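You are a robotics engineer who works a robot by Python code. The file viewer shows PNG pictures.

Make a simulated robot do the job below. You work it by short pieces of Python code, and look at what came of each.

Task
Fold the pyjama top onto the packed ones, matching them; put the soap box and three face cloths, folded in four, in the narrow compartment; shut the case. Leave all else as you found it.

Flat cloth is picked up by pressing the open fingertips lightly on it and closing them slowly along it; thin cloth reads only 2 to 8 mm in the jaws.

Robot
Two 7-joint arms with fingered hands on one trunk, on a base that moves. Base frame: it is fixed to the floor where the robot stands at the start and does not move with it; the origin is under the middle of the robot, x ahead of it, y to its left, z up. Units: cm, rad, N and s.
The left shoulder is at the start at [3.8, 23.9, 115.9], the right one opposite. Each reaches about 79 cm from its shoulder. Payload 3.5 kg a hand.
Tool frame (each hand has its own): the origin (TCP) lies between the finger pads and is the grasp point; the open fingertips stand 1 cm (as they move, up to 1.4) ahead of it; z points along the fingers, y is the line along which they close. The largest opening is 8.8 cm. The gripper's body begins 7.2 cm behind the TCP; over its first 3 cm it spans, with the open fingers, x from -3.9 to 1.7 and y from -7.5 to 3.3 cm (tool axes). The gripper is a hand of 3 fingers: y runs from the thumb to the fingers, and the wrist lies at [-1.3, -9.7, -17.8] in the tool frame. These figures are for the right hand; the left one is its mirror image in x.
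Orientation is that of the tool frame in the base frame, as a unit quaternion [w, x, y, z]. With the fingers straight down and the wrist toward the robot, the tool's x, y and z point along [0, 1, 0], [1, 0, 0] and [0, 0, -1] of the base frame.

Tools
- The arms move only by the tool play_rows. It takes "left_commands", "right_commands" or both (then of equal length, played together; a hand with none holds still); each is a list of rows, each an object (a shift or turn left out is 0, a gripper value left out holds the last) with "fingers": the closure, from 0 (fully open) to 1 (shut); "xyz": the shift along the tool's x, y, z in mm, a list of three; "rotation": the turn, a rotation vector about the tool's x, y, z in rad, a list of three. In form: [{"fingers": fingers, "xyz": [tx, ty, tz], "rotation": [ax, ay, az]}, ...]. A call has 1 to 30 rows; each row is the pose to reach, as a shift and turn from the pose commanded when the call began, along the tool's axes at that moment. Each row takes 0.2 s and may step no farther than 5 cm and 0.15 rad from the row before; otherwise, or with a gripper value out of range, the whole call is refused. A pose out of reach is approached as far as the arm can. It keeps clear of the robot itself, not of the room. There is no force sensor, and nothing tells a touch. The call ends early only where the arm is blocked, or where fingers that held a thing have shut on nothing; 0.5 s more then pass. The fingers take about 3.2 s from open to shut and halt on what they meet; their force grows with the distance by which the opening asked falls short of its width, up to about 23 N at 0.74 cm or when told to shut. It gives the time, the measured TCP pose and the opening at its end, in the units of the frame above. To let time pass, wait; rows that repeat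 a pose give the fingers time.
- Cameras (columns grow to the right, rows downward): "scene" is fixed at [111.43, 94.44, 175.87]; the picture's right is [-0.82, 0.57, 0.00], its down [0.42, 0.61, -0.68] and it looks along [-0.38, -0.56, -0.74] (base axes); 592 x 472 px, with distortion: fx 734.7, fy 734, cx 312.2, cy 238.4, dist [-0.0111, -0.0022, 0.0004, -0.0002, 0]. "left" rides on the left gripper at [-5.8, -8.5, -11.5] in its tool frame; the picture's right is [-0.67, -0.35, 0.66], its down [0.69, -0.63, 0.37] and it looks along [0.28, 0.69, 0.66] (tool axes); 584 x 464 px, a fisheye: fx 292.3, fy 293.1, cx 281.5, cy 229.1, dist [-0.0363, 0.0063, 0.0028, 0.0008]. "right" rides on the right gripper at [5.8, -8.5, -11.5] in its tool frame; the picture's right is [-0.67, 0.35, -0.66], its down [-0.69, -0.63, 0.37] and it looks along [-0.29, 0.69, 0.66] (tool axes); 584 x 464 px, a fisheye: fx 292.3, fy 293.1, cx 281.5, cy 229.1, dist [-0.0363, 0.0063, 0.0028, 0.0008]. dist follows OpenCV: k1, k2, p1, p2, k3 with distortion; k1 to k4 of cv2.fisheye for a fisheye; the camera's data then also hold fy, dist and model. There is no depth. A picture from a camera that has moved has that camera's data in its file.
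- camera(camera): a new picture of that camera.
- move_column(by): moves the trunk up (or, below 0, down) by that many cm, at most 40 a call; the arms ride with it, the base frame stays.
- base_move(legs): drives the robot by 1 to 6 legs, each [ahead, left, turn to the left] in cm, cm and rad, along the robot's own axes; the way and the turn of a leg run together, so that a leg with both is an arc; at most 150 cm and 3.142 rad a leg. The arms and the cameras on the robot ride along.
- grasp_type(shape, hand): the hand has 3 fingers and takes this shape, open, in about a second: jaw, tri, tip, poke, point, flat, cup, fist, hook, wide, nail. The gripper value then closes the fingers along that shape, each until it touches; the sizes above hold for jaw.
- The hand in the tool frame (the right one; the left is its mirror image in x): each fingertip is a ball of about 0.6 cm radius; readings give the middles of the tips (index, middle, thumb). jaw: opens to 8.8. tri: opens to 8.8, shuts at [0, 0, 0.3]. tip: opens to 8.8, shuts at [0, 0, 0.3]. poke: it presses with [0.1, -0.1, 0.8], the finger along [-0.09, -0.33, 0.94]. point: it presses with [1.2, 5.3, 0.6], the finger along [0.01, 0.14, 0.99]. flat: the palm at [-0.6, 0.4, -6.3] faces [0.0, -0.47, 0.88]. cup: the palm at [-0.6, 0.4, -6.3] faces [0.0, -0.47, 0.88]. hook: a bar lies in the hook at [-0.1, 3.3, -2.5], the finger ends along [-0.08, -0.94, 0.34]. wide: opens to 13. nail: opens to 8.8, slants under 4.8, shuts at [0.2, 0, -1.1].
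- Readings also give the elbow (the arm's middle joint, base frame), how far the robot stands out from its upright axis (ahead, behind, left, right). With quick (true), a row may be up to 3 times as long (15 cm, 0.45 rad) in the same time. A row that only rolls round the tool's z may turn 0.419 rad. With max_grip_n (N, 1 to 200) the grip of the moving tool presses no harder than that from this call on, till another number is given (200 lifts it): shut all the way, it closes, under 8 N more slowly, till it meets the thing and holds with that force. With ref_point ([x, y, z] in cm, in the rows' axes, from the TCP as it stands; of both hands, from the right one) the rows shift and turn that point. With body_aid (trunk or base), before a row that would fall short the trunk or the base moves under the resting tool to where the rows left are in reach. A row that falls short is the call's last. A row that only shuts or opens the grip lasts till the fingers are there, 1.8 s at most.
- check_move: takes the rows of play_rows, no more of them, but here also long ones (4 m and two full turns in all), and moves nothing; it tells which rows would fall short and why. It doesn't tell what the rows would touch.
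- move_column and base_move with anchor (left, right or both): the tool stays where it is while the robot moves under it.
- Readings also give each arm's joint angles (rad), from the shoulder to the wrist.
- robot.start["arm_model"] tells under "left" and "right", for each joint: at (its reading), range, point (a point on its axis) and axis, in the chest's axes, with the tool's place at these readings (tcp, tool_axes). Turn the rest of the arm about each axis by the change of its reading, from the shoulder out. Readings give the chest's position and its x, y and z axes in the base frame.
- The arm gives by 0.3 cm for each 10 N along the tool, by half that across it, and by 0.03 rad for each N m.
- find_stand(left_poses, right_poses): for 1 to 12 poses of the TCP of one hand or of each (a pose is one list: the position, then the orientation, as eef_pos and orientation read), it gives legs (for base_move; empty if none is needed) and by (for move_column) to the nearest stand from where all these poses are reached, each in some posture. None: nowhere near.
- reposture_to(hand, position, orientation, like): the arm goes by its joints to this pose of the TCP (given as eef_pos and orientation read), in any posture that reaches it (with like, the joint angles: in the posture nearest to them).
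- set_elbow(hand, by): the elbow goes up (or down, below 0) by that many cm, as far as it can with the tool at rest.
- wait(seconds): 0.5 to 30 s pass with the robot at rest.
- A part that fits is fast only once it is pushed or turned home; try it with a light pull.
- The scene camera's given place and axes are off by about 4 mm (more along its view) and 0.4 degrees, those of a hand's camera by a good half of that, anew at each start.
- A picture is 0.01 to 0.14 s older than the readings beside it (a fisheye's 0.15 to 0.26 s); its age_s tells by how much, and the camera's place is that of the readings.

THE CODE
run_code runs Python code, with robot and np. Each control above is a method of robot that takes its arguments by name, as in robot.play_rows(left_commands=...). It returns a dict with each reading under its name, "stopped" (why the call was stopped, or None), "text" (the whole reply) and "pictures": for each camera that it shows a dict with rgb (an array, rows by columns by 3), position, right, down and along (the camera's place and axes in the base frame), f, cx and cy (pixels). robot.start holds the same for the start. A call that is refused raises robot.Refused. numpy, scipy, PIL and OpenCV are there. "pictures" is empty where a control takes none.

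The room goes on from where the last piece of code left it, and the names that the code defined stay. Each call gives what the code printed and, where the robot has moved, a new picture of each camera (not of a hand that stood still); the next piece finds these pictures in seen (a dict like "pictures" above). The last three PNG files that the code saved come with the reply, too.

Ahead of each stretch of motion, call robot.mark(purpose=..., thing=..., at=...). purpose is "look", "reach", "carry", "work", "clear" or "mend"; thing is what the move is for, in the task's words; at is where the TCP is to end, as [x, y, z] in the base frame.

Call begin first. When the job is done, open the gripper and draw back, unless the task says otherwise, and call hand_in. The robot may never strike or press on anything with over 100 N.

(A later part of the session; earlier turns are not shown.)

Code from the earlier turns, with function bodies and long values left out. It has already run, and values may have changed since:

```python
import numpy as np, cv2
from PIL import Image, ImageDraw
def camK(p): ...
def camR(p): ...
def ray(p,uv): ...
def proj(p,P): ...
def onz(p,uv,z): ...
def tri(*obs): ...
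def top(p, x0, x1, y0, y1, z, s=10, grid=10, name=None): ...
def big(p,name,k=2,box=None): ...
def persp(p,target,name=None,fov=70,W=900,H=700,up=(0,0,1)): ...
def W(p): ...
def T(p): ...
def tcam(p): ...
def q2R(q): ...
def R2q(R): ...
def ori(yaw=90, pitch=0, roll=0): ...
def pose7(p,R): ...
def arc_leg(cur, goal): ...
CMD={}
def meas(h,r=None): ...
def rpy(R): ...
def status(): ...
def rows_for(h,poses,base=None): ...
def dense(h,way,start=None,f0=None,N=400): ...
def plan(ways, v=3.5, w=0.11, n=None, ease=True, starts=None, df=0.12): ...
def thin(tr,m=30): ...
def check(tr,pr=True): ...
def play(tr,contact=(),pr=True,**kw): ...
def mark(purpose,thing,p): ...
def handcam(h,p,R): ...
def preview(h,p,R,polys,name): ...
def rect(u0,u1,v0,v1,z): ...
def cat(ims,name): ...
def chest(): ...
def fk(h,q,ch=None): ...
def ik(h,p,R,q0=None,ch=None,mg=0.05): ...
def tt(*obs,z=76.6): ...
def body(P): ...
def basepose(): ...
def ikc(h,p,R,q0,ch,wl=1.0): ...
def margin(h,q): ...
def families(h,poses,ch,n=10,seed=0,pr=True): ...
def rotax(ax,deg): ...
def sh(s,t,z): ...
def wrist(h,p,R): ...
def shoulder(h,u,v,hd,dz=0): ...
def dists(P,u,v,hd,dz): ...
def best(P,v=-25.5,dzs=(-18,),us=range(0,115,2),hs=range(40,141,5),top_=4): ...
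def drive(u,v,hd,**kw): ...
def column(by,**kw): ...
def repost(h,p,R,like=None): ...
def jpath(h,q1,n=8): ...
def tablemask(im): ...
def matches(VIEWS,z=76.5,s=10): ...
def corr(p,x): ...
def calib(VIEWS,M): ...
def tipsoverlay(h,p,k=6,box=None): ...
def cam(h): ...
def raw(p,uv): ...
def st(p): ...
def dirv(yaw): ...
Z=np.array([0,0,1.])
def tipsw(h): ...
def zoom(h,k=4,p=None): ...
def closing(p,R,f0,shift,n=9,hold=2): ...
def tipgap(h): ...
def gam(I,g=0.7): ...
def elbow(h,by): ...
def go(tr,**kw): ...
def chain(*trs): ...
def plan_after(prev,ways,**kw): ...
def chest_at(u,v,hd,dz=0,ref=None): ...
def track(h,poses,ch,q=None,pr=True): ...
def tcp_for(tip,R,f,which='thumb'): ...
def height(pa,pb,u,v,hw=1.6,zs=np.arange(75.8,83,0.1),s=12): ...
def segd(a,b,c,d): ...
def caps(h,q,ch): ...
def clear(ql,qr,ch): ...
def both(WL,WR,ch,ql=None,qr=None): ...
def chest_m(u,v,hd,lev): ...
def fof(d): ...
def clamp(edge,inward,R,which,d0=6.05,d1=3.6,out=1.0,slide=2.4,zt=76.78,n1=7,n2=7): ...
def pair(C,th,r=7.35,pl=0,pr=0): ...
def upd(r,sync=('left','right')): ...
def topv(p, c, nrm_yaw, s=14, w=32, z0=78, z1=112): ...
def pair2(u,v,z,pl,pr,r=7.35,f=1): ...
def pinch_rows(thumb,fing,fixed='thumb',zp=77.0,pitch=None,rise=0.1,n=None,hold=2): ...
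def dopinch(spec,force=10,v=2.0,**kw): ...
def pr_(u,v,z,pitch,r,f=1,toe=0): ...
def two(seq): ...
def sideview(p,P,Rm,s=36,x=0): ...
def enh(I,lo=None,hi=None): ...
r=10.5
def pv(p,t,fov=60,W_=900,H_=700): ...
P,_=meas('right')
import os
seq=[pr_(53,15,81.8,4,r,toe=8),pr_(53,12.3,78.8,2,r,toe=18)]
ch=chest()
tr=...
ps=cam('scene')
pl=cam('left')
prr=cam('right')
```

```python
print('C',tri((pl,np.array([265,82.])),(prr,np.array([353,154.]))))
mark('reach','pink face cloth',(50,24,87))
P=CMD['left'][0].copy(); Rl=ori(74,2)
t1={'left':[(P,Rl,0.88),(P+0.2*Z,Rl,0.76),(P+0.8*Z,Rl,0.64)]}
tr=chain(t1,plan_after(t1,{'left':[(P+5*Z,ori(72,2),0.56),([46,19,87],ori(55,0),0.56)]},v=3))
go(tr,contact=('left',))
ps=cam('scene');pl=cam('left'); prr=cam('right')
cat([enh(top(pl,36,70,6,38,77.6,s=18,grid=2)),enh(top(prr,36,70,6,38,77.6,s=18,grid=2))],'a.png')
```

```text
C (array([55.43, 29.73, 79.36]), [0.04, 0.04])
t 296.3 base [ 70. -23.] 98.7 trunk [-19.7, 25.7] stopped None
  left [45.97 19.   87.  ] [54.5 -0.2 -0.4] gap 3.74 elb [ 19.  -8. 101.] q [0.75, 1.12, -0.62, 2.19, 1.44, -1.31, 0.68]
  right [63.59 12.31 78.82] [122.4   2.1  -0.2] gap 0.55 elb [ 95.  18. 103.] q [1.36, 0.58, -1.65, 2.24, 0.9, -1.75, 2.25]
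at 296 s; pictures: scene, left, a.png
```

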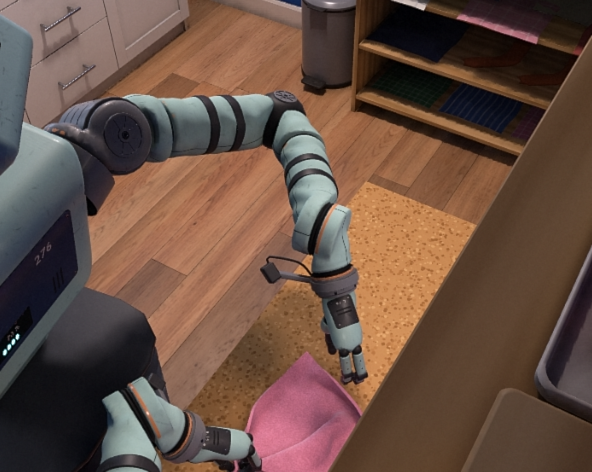

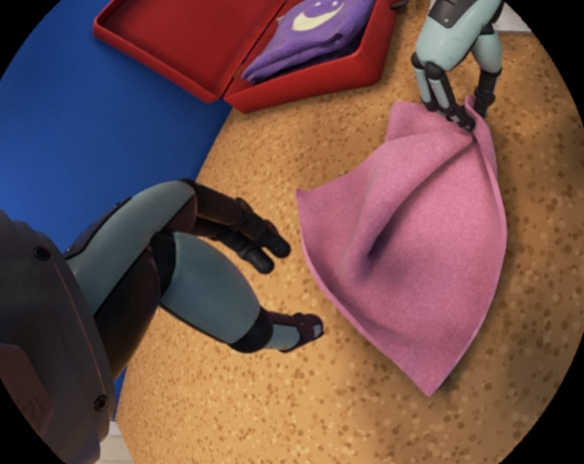

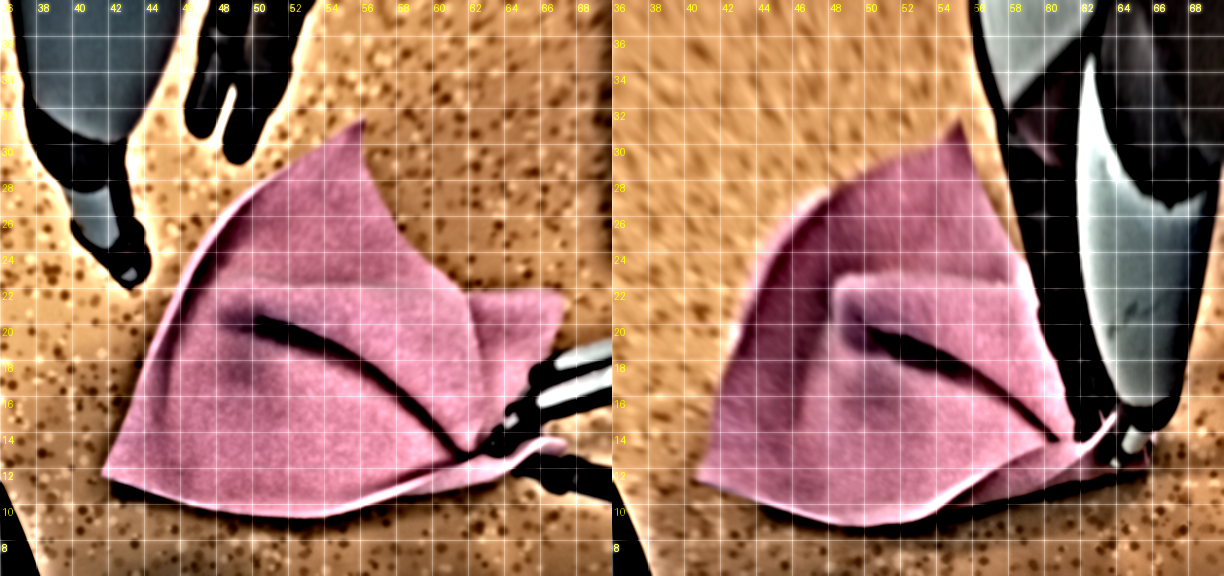

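```python
print('C',tt((pl,(55.8,31.3)),(prr,(55.3,31.3)),z=77.6))
RC=ori(30,-8)
rowsC=clamp((56.2,28.9),dirv(210),RC,'fing',d0=5.3,d1=3.0,out=1.1,slide=2.3,zt=76.85)
mark('reach','pink face cloth',rowsC[-1][0])
tr=plan({'left':[(rowsC[0][0]+[-1,-1,6],ori(34,-6),rowsC[0][2]),(rowsC[0][0]+2*Z,RC,rowsC[0][2]),rowsC[0]]},v=2.6)
tr=chain(tr,{'left':[rowsC[0]]+rowsC+[rowsC[-1]]*2})
go(tr,contact=('left',),max_grip_n=10)
print(tipgap('left'),tipsw('left'))
zoom('left',4).save('a.png')
```

```text
C (array([55.53, 30.78, 77.94]), [0.13, 0.13])
t 302.4 base [ 70. -23.] 98.7 trunk [-19.7, 25.7] stopped None
  left [53.94 27.56 77.33] [30.1 -7.6  0. ] gap 0.7 elb [29.  2. 97.] q [0.99, 0.65, -0.86, 1.54, 1.56, -1.34, 0.04]
  right [63.63 12.3  78.82] [122.4   2.1  -0.2] gap 0.55 elb [ 95.  18. 103.] q [1.36, 0.58, -1.65, 2.24, 0.9, -1.75, 2.25]
[1.19 1.36] [[54.75, 27.55, 76.93], [54.09, 28.64, 77.11], [53.63, 27.38, 77.3]]
at 302 s; pictures: scene, left, a.png
```

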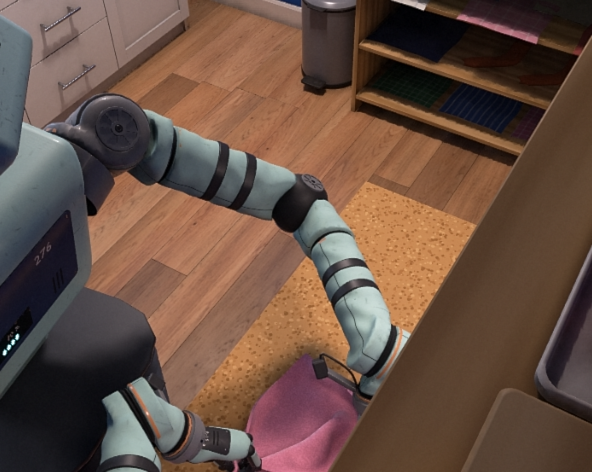

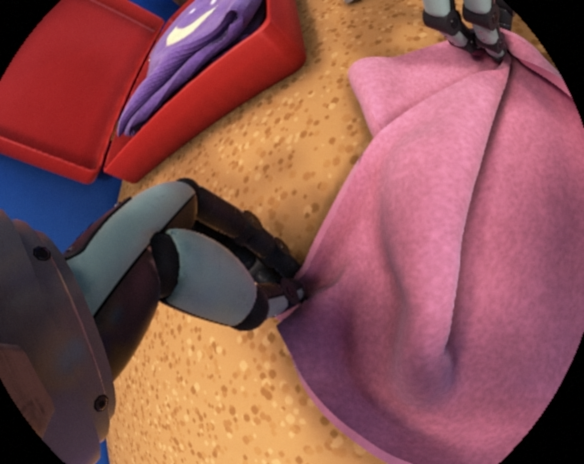

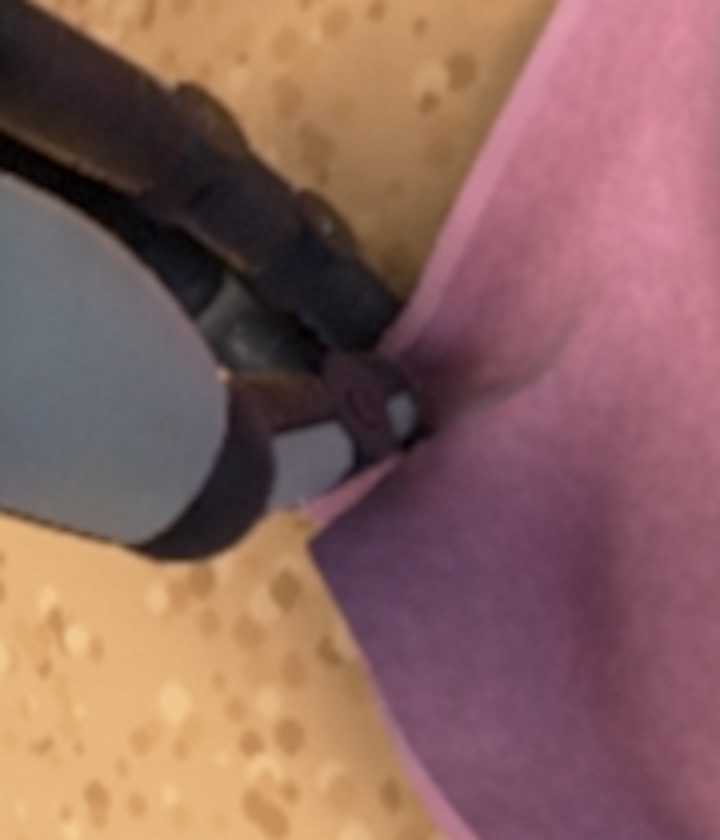

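```python
mark('work','pink face cloth',(46,20,88))
tr=plan({'left':[([53,27,81],ori(32,-6),1),([50,24,86],ori(42,-2),1),([46.5,20,88],ori(52,2),1)]},v=2.4)
go(tr,contact=('left',))
print(tipgap('left'))
ps=cam('scene');pl=cam('left'); prr=cam('right')
cat([gam(Image.fromarray(pl['rgb'])),gam(Image.fromarray(prr['rgb']))],'a.png')
enh(top(ps,36,70,6,26,76.8,s=24,grid=2)).save('b.png')
```

```text
t 304.7 base [ 70. -23.] 98.7 trunk [-19.7, 25.7] stopped None
  left [46.47 20.03 88.01] [51.8  2.1 -0.3] gap 0.63 elb [ 19.  -8. 101.] q [0.77, 1.11, -0.61, 2.16, 1.48, -1.28, 0.6]
  right [63.59 12.3  78.81] [122.4   2.1  -0.2] gap 0.55 elb [ 95.  17. 103.] q [1.36, 0.58, -1.65, 2.24, 0.9, -1.75, 2.25]
[1.19 1.42]
at 305 s; pictures: scene, left, a.png, b.png
```

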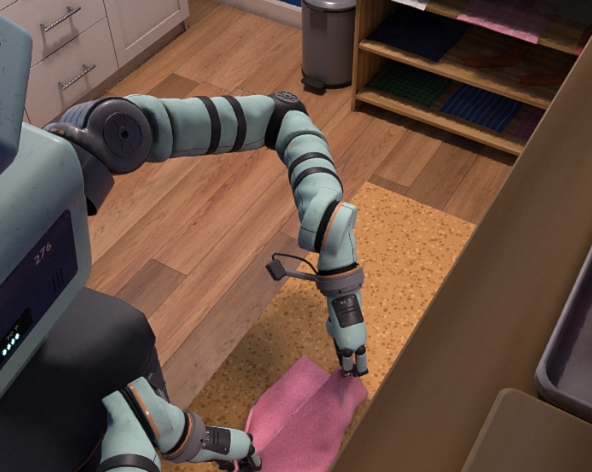

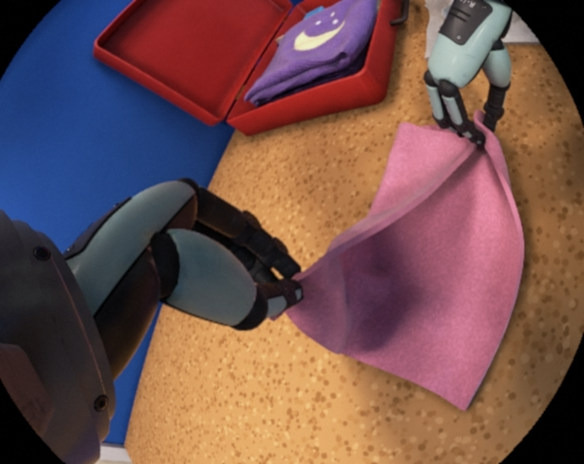

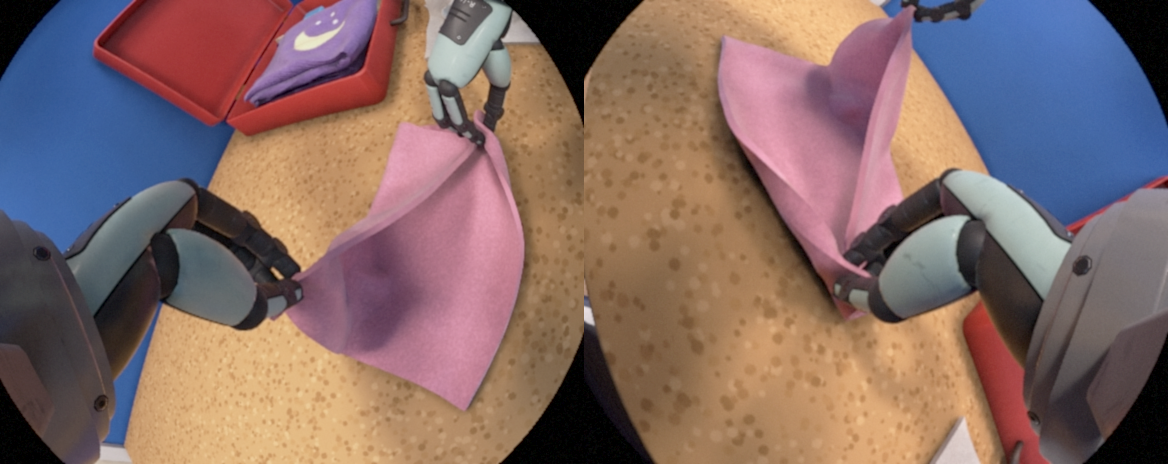

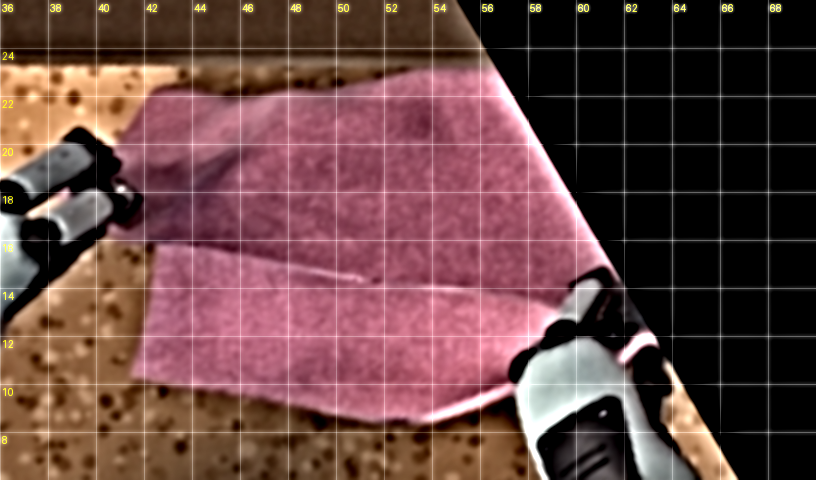

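```python
mark('work','pink face cloth',(43.3,11,79))
tr=plan({'left':[([44.3,15.5,85.5],ori(60,4),1),([43.4,12,81.5],ori(66,6),1),([43.3,11,79],ori(68,6),1)],
         'right':[([63.6,12.1,78.8],ori(122,2),1),([63.8,11.5,78.7],ori(122,3),1),([64.0,11.0,78.5],ori(123,4),1)]},v=2.2)
go(tr,contact=('left','right'))
ps=cam('scene');pl=cam('left'); prr=cam('right')
cat([enh(top(pl,36,70,2,28,77.2,s=18,grid=2)),enh(top(prr,36,70,2,28,77.2,s=18,grid=2))],'a.png')
enh(top(ps,36,70,2,26,77.2,s=24,grid=2)).save('b.png')
```

```text
t 307.3 base [ 70. -23.] 98.7 trunk [-19.7, 25.7] stopped None
  left [43.27 11.05 78.99] [67.9  6.1 -0.3] gap 0.63 elb [ 19. -21.  97.] q [0.18, 1.12, -0.48, 2.39, 0.84, -1.08, 0.84]
  right [64.09 10.97 78.54] [123.2   4.1  -0.3] gap 0.55 elb [ 95.  17. 102.] q [1.33, 0.58, -1.67, 2.28, 0.84, -1.81, 2.29]
at 307 s; pictures: scene, right, left, a.png, b.png
```

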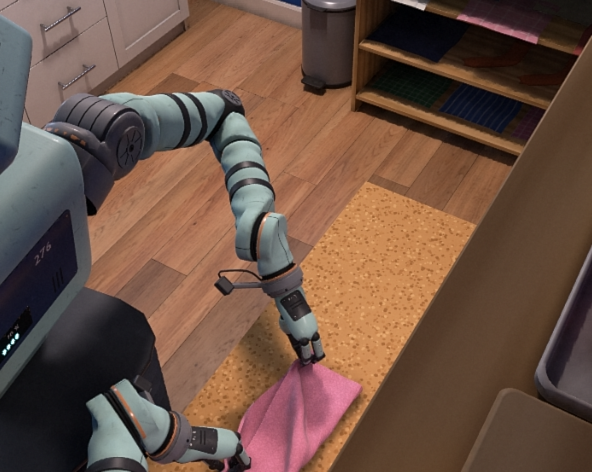

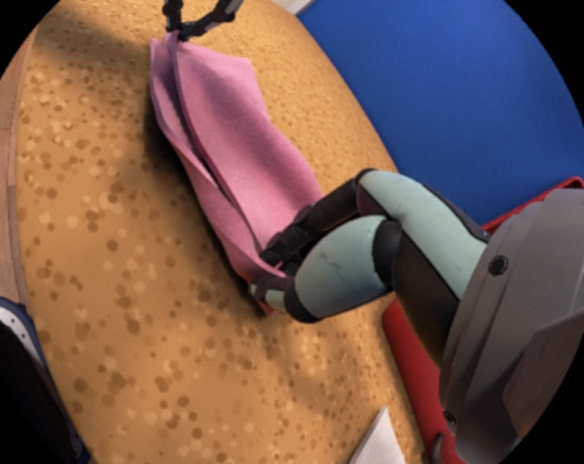

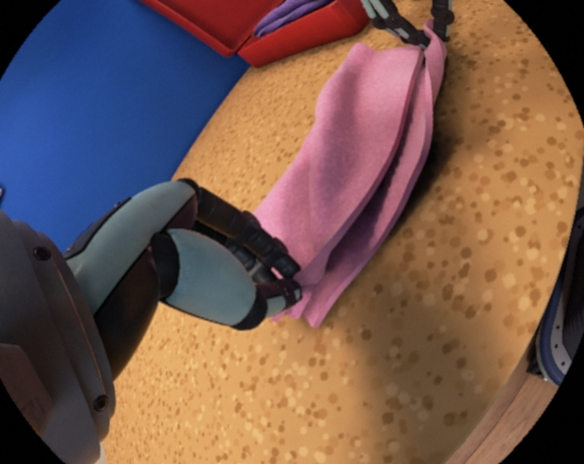

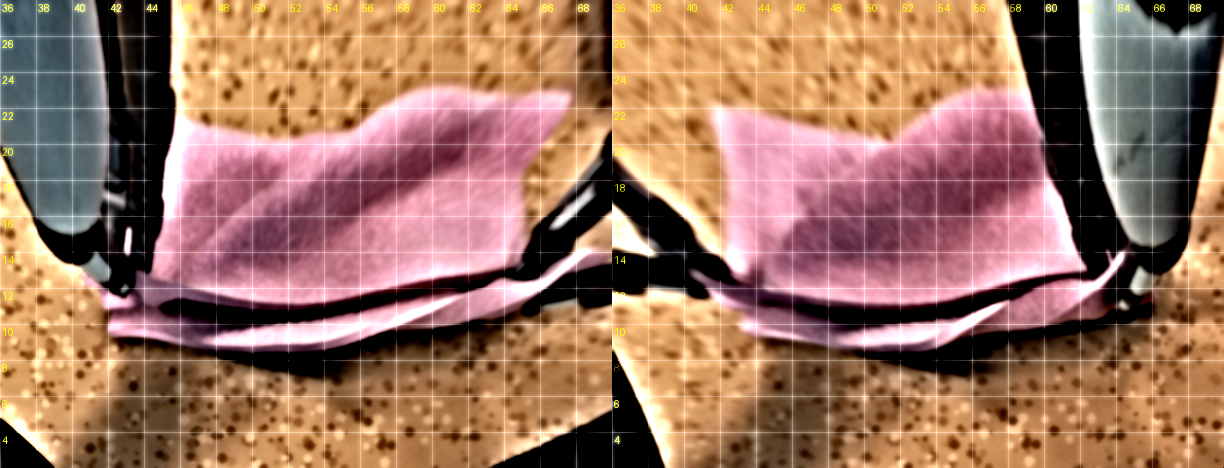

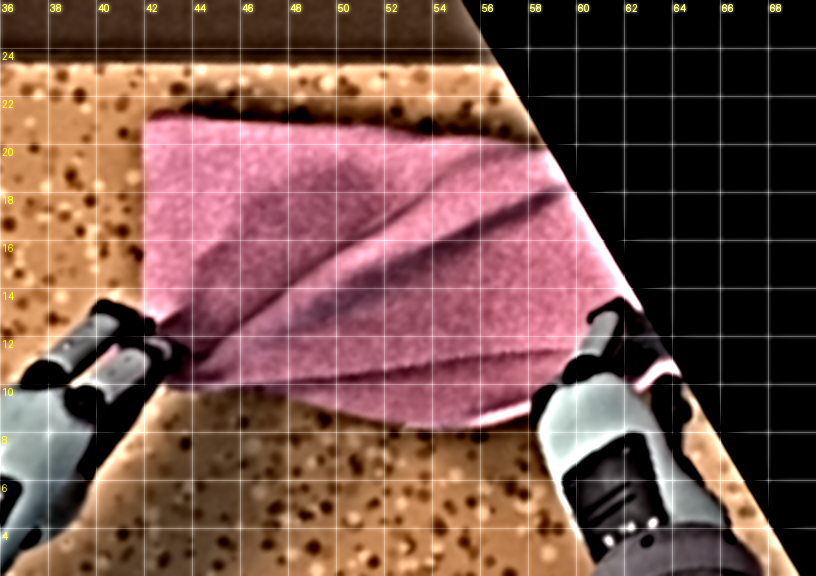

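```python
mark('clear','pink face cloth',(63,15,87))
Pl,Rl=CMD['left'][0].copy(),ori(68,6); Pr,Rr_=CMD['right'][0].copy(),ori(123,4)
t1={'left':[(Pl,Rl,0.88),(Pl+0.3*Z,Rl,0.76),(Pl+1.0*Z,Rl,0.66)],'right':[(Pr,Rr_,0.88),(Pr+0.3*Z,Rr_,0.76),(Pr+1.0*Z,Rr_,0.66)]}
tr=chain(t1,plan_after(t1,{'left':[(Pl+[-1,0,5],ori(62,3),0.58),([35,20,88],ori(40,0),0.55)],'right':[(Pr+5*Z,ori(132,2),0.58),([64,15,87],ori(172,0),0.55)]},v=3))
go(tr,contact=('left','right'))
ps=cam('scene');pl=cam('left'); prr=cam('right')
cat([enh(top(pl,36,70,2,28,77.2,s=18,grid=2)),enh(top(prr,36,70,2,28,77.2,s=18,grid=2))],'a.png')
enh(top(ps,36,70,2,26,77.2,s=24,grid=2)).save('b.png')
```

```text
t 310.8 base [ 70. -23.] 98.7 trunk [-19.7, 25.7] stopped None
  left [35.1  20.08 87.99] [39.6  0.4 -0.1] gap 3.89 elb [ 16. -12. 106.] q [0.67, 1.33, -0.51, 1.9, 1.99, -1.18, -0.16]
  right [64.07 15.01 87.09] [172.1  -0.2  -0.3] gap 3.89 elb [100.  18. 116.] q [1.7, 0.9, -1.67, 2.19, 1.25, -0.73, 0.81]
at 311 s; pictures: scene, right, left, a.png, b.png
```

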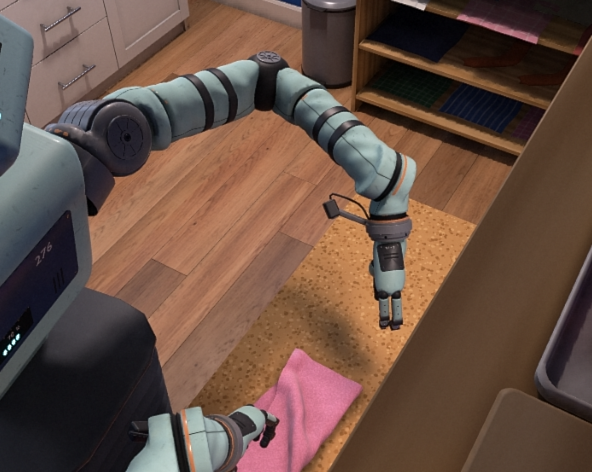

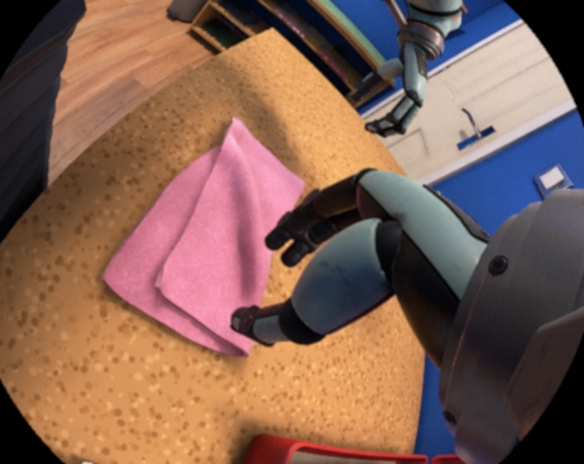

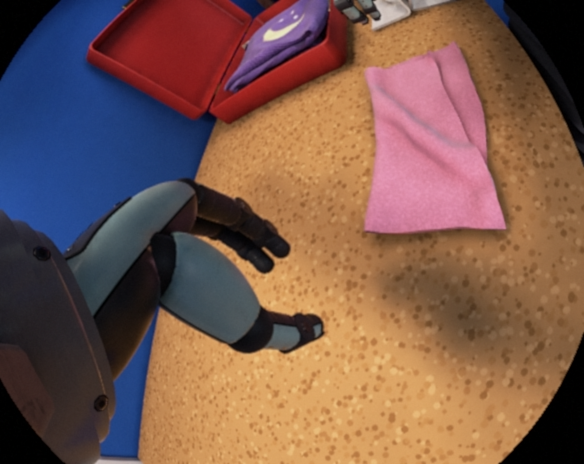

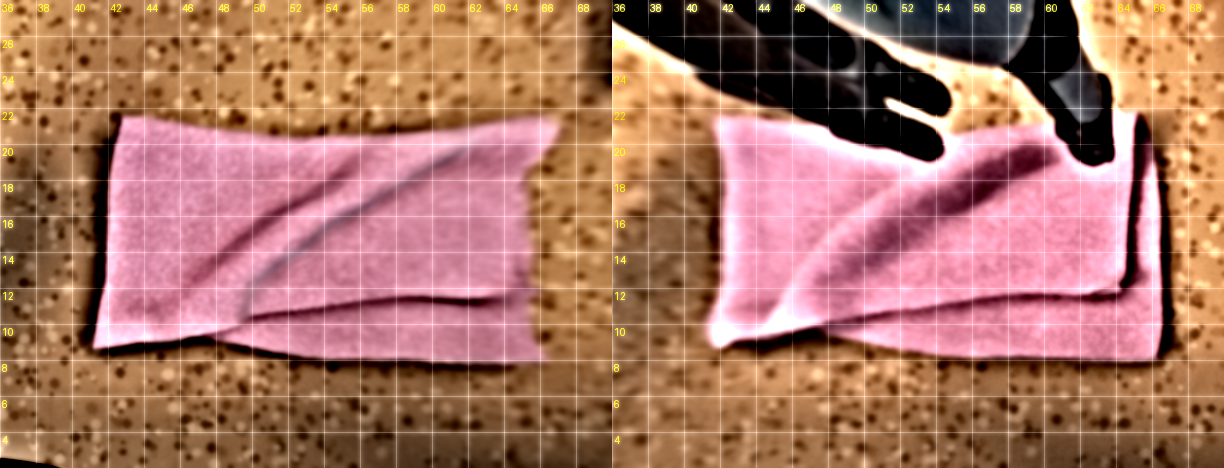

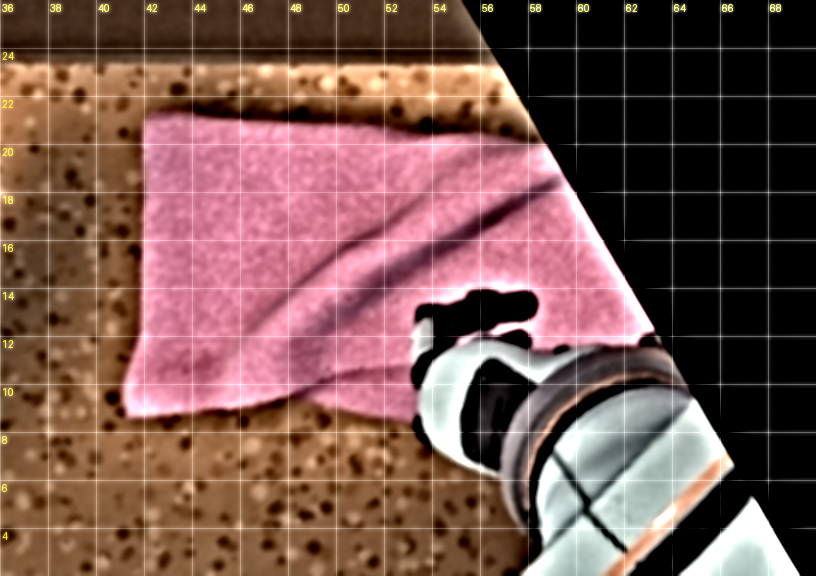

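```python
print([height(pl,prr,*uv,hw=1.2) for uv in [(60,14),(62,14),(56,17.5),(46,16)]])
mark('work','pink face cloth',(62.6,10.6,77.6))
Rs=ori(175,0); fs=fof(4.2)
tr=plan({'right':[([61,14.2,81],Rs,fs),([60.8,14.0,77.62],Rs,fs)]},v=2.2)
t2=plan_after(tr,{'right':[([62.6,10.5,77.62],Rs,fs)]},v=0.7)
t3=plan_after(t2,{'right':[([62.9,10.5,80],Rs,fs),([65,13,83],Rs,0.55)]},v=2)
go(chain(tr,t2,t3),contact=('right',))
ps=cam('scene');pl=cam('left'); prr=cam('right')
cat([enh(top(pl,36,70,2,28,77.0,s=18,grid=2)),enh(top(prr,36,70,2,28,77.0,s=18,grid=2))],'a.png')
```

```text
[(77.0, 0.66), (77.1, 0.77), (75.8, 0.93), (77.0, 0.63)]
t 315.2 base [ 70. -23.] 98.7 trunk [-19.7, 25.7] stopped None
  left [35.06 20.11 88.01] [39.7  0.2 -0.1] gap 3.89 elb [ 16. -12. 106.] q [0.67, 1.33, -0.5, 1.9, 1.99, -1.18, -0.16]
  right [65.08 12.97 83.12] [175.3  -0.2   0. ] gap 3.74 elb [101.  18. 112.] q [1.58, 0.89, -1.68, 2.21, 1.11, -0.72, 0.8]
at 315 s; pictures: scene, right, a.png
```

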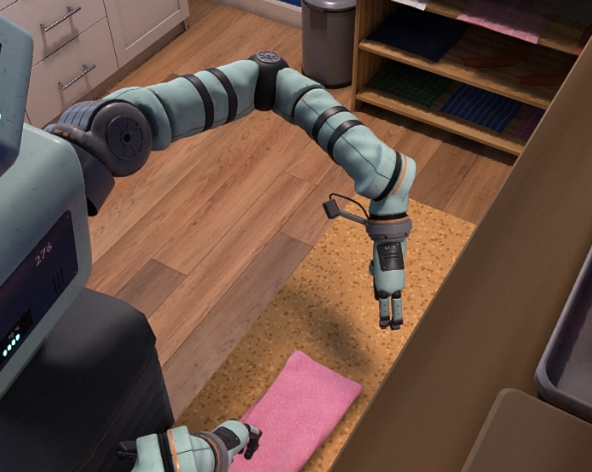

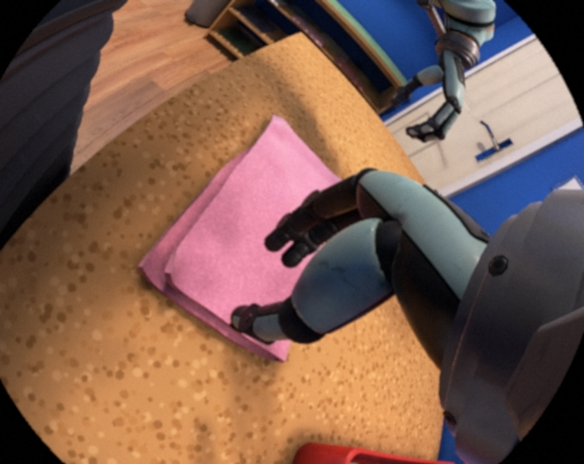

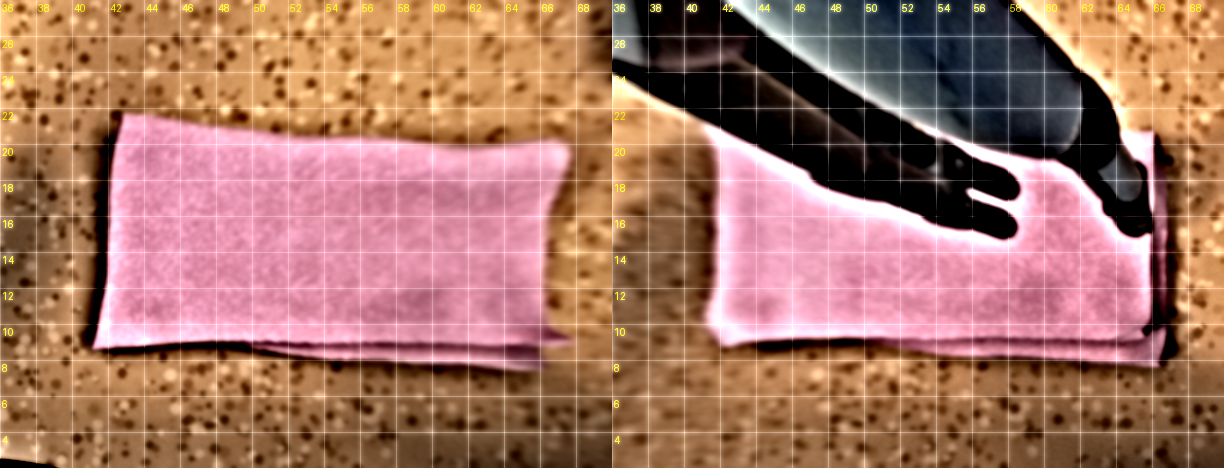

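```python
R2=ori(177,12)
rows=clamp((66.55,14.0),dirv(177),R2,'thumb',d0=5.4,d1=3.1,out=0.95,slide=2.5,zt=76.72)
mark('reach','pink face cloth',rows[-1][0])
tr=plan({'right':[(rows[0][0]+2*Z,R2,rows[0][2]),rows[0]]},v=2.0)
tr=chain(tr,{'right':[rows[0]]+rows+[rows[-1]]*2})
go(tr,contact=('right',),max_grip_n=10)
print(tipgap('right'),tipsw('right'))
cat([zoom('right',3),gam(pv(cam('left'),[62,14,78],30,630,630))],'a.png')
```

```text
t 320.2 base [ 70. -23.] 98.7 trunk [-19.7, 25.7] stopped None
  left [35.06 20.11 87.96] [39.7  0.2 -0.1] gap 3.89 elb [ 16. -12. 106.] q [0.67, 1.33, -0.5, 1.9, 1.99, -1.18, -0.16]
  right [63.72 14.19 77.37] [177.1  11.6  -0.2] gap 1.15 elb [103.  16. 105.] q [1.29, 0.87, -1.61, 2.06, 0.8, -0.46, 0.63]
[1.7 2.2] [[62.89, 13.68, 77.33], [62.68, 15.16, 77.41], [64.54, 14.01, 77.14]]
at 320 s; pictures: scene, right, a.png
```

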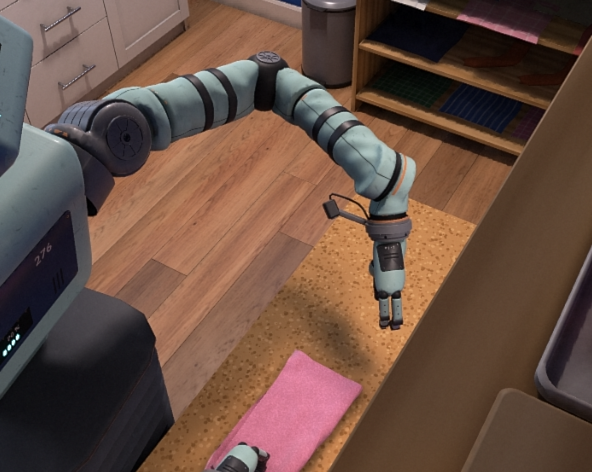

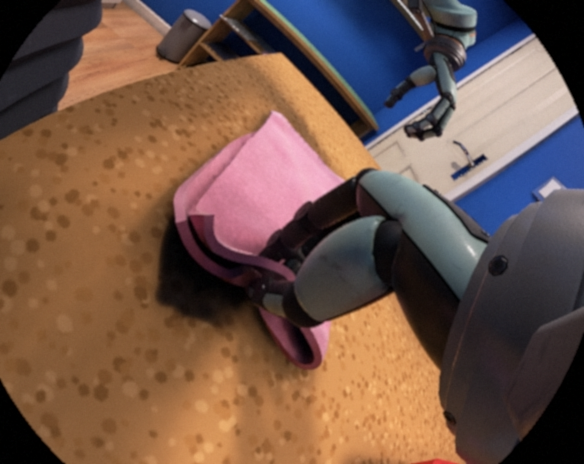

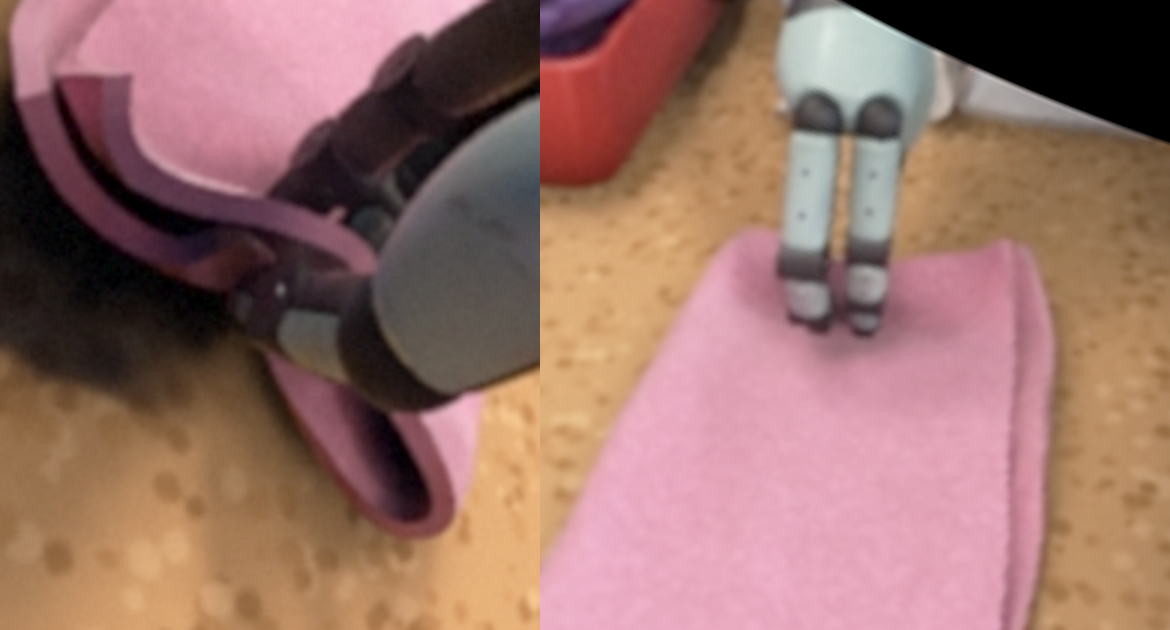

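```python
mark('work','pink face cloth',(55,14.6,87))
tr=plan({'right':[([63,14.2,81],ori(177,8),1),([60,14.3,85],ori(177,2),1),([55,14.6,87],ori(177,-4),1)],
         'left':[([33.5,21,88],ori(38,0),0.55),([32,22,88],ori(36,0),0.55),([31,23,88],ori(34,0),0.55)]},v=2.2)
go(tr,contact=('right',))
ps=cam('scene');pl=cam('left'); prr=cam('right')
cat([zoom('right',3,prr),gam(pv(pl,[52,14,81],45,800,630))],'a.png')
enh(top(ps,36,70,2,26,77.0,s=24,grid=2)).save('b.png')
```

```text
t 322.3 base [ 70. -23.] 98.7 trunk [-19.7, 25.7] stopped None
  left [31.05 23.09 87.98] [33.9  0.4  0.1] gap 3.89 elb [ 17. -10. 105.] q [0.75, 1.25, -0.51, 1.64, 2.16, -1.35, -0.4]
  right [55.02 14.57 87.02] [177.   -4.1  -0. ] gap 0.74 elb [ 90.  19. 117.] q [1.84, 0.57, -1.7, 1.9, 1.5, -0.72, 0.69]
at 322 s; pictures: scene, right, left, a.png, b.png
```

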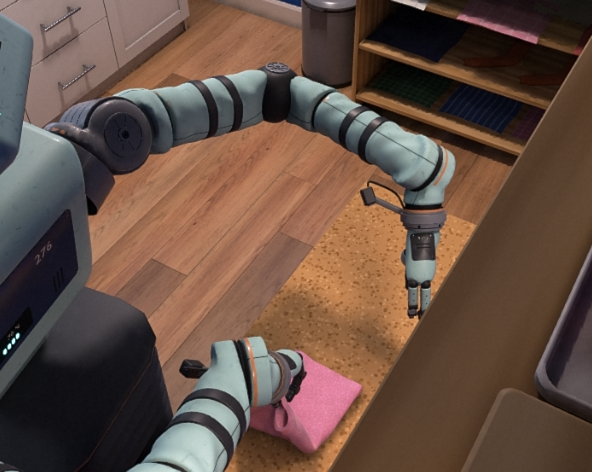

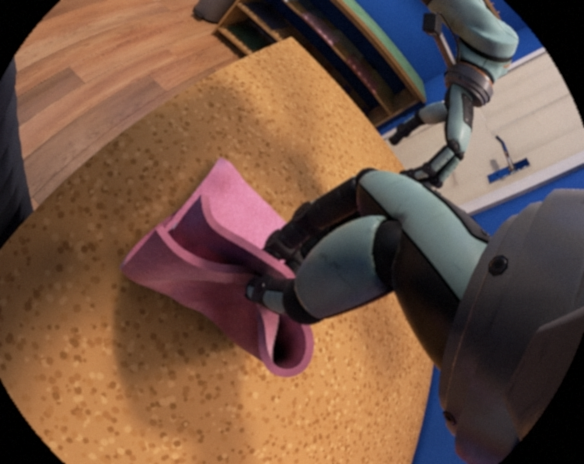

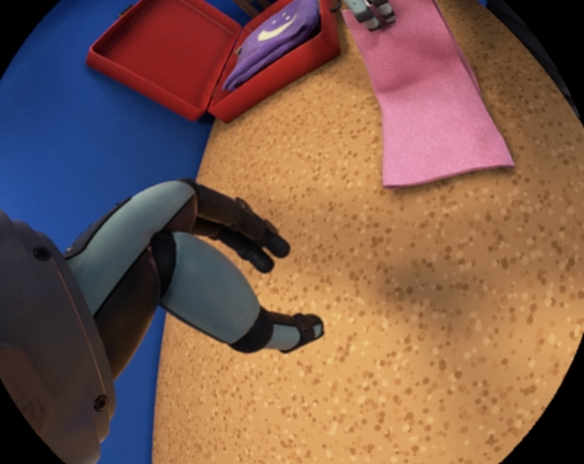

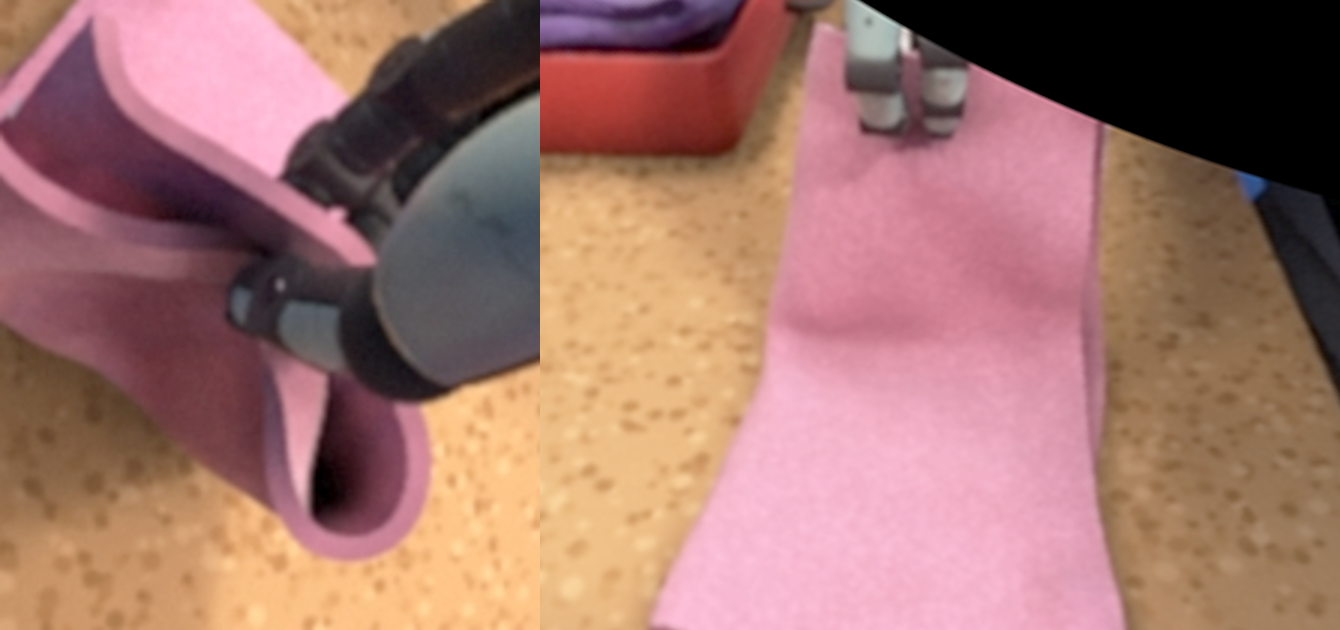

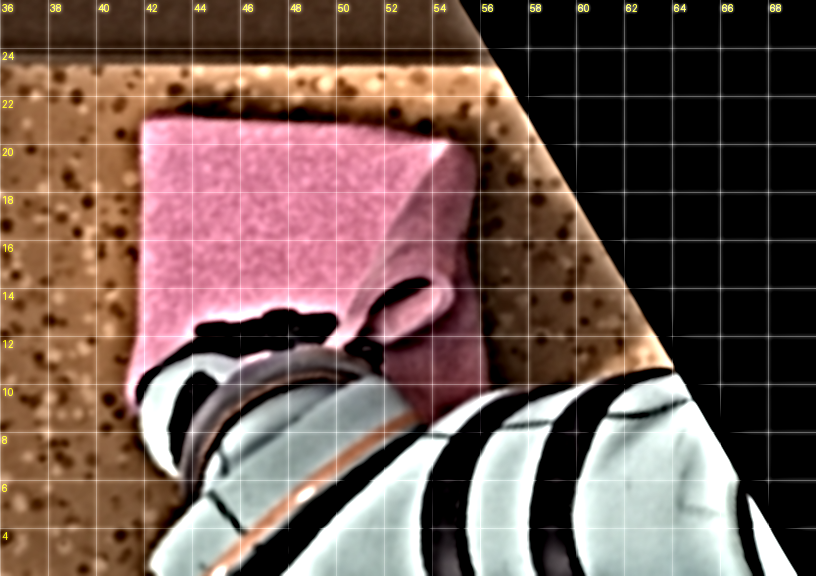

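```python
mark('work','pink face cloth',(44,15,80.2))
Re=ori(177,-12)
tr=plan({'right':[([50,14.8,86],ori(177,-8),1),([46,15,83],ori(177,-10),1),([44,15,80.2],Re,1)]},v=2.2)
P=np.array([44,15,80.2])
t1={'right':[(P,Re,1),(P,Re,0.88),(P+0.3*Z,Re,0.76),(P+1.0*Z,Re,0.66)]}
go(chain(tr,t1),contact=('right',))
mark('clear','pink face cloth',(54,14.5,86))
go(plan({'right':[(P+[0.5,0,5],ori(177,-8),0.58),([54,14.5,86.5],ori(177,8),0.5)]},v=3),contact=('right',))
ps=cam('scene');pl=cam('left'); prr=cam('right')
cat([enh(top(pl,36,62,2,28,77.6,s=22,grid=2)),enh(top(prr,36,62,2,28,77.6,s=22,grid=2))],'a.png')
enh(top(ps,36,70,2,26,77.6,s=24,grid=2)).save('b.png')
```

```text
t 325.1 base [ 70. -23.] 98.7 trunk [-19.7, 25.7] stopped None
  left [31.01 23.1  87.98] [33.9  0.4  0.1] gap 3.89 elb [ 17. -10. 105.] q [0.75, 1.26, -0.51, 1.65, 2.16, -1.35, -0.4]
  right [44.08 14.98 81.14] [177.2 -12.2  -0.3] gap 2.77 elb [ 77.  15. 112.] q [1.81, 0.09, -1.69, 1.27, 1.82, -0.86, 0.44]
t 326.9 base [ 70. -23.] 98.7 trunk [-19.7, 25.7] stopped None
  left [31.01 23.08 87.96] [33.9  0.4  0.1] gap 3.89 elb [ 17. -10. 105.] q [0.75, 1.25, -0.51, 1.64, 2.16, -1.35, -0.4]
  right [54.05 14.49 86.5 ] [176.9   7.9  -0.2] gap 4.29 elb [ 93.  19. 113.] q [1.68, 0.63, -1.63, 1.96, 1.12, -0.6, 0.82]
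at 327 s; pictures: scene, right, a.png, b.png
```

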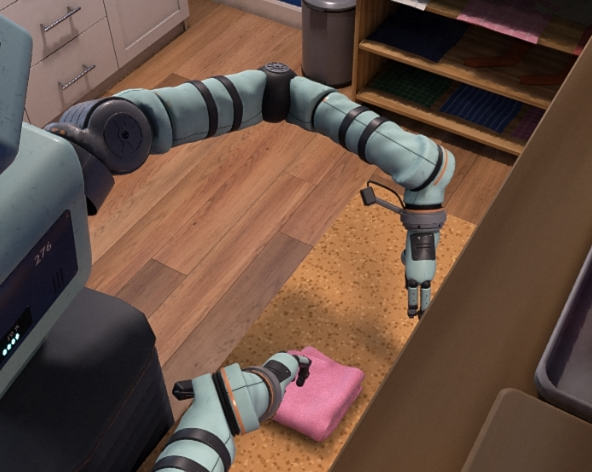

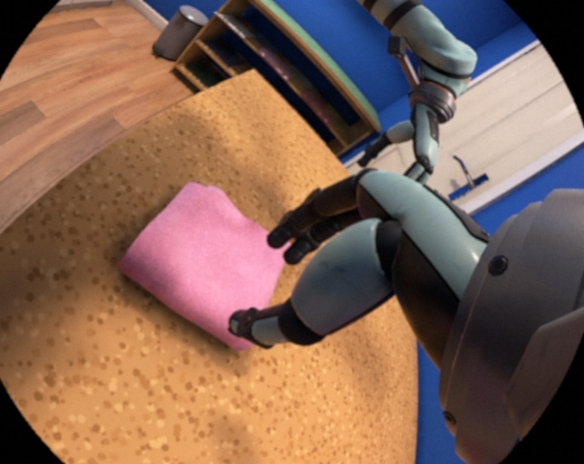

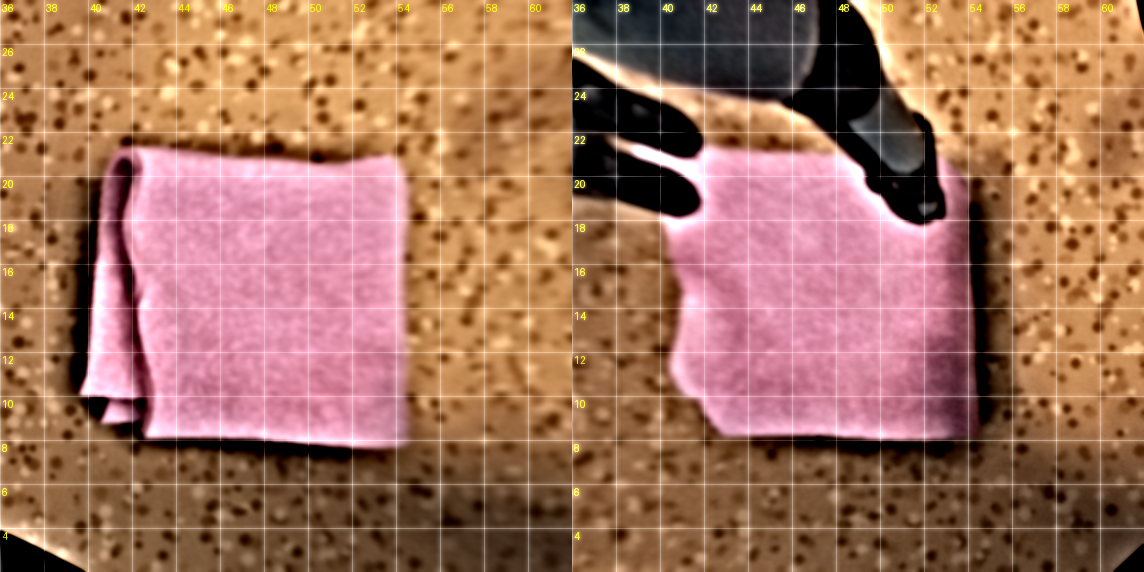

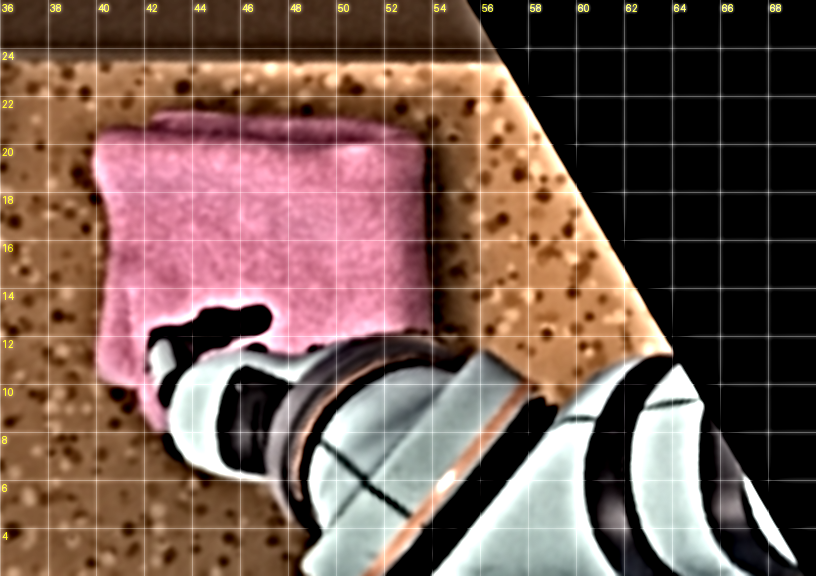

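```python
print([height(pl,prr,*uv,hw=1.2) for uv in [(52,14),(49,14),(45,14)]])
R2=ori(178,19)
rows=clamp((54.25,14.4),dirv(178),R2,'thumb',d0=5.9,d1=3.2,out=0.9,slide=2.6,zt=76.72)
mark('reach','pink face cloth',rows[-1][0])
tr=plan({'right':[(rows[0][0]+3*Z,R2,rows[0][2]),rows[0]]},v=2.2)
tr=chain(tr,{'right':[rows[0]]+rows+[rows[-1]]*2})
track('right',[(p,R) for p,R,f in tr['right']][::4],chest())
go(tr,contact=('right',),max_grip_n=12)
print(tipgap('right'),tipsw('right'))
cat([zoom('right',3),gam(pv(cam('left'),[50,14,78],40,630,630))],'a.png')
```

```text
[(78.5, 0.55), (78.0, 0.72), (77.9, 0.75)]
  right [1.52, 0.62, -1.49, 1.93, 1.16, -0.7, 0.69] err 0.0 mg 0.58 elb [94.0, 19.0, 108.0] wr [66.0, 15.0, 102.0]
  right [1.19, 0.55, -1.41, 1.8, 0.91, -0.51, 0.47] err 0.0 mg 0.72 elb [95.0, 16.0, 99.0] wr [67.0, 15.0, 92.0]
  right [1.14, 0.53, -1.37, 1.77, 0.95, -0.53, 0.39] err 0.0 mg 0.74 elb [95.0, 15.0, 97.0] wr [67.0, 15.0, 92.0]
  right [1.11, 0.49, -1.33, 1.74, 0.98, -0.56, 0.34] err 0.0 mg 0.77 elb [95.0, 14.0, 96.0] wr [66.0, 15.0, 91.0]
  right [1.08, 0.47, -1.3, 1.73, 1.0, -0.59, 0.29] err 0.0 mg 0.79 elb [94.0, 14.0, 95.0] wr [66.0, 15.0, 91.0]
  right [1.05, 0.46, -1.27, 1.73, 1.02, -0.62, 0.26] err 0.0 mg 0.79 elb [95.0, 13.0, 95.0] wr [66.0, 15.0, 91.0]
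t 331.7 base [ 70. -23.] 98.7 trunk [-19.7, 25.7] stopped None
  left [31.01 23.12 87.97] [33.9  0.4  0.1] gap 3.89 elb [ 17. -10. 105.] q [0.75, 1.25, -0.51, 1.64, 2.16, -1.35, -0.4]
  right [51.25 14.43 77.66] [178.   18.9  -0.2] gap 1.37 elb [ 93.  17. 101.] q [1.3, 0.52, -1.55, 1.75, 0.72, -0.41, 0.7]
[2.08 2.47] [[50.14, 13.98, 77.84], [49.96, 15.34, 77.79], [52.11, 14.25, 77.25]]
at 332 s; pictures: scene, right, a.png
```

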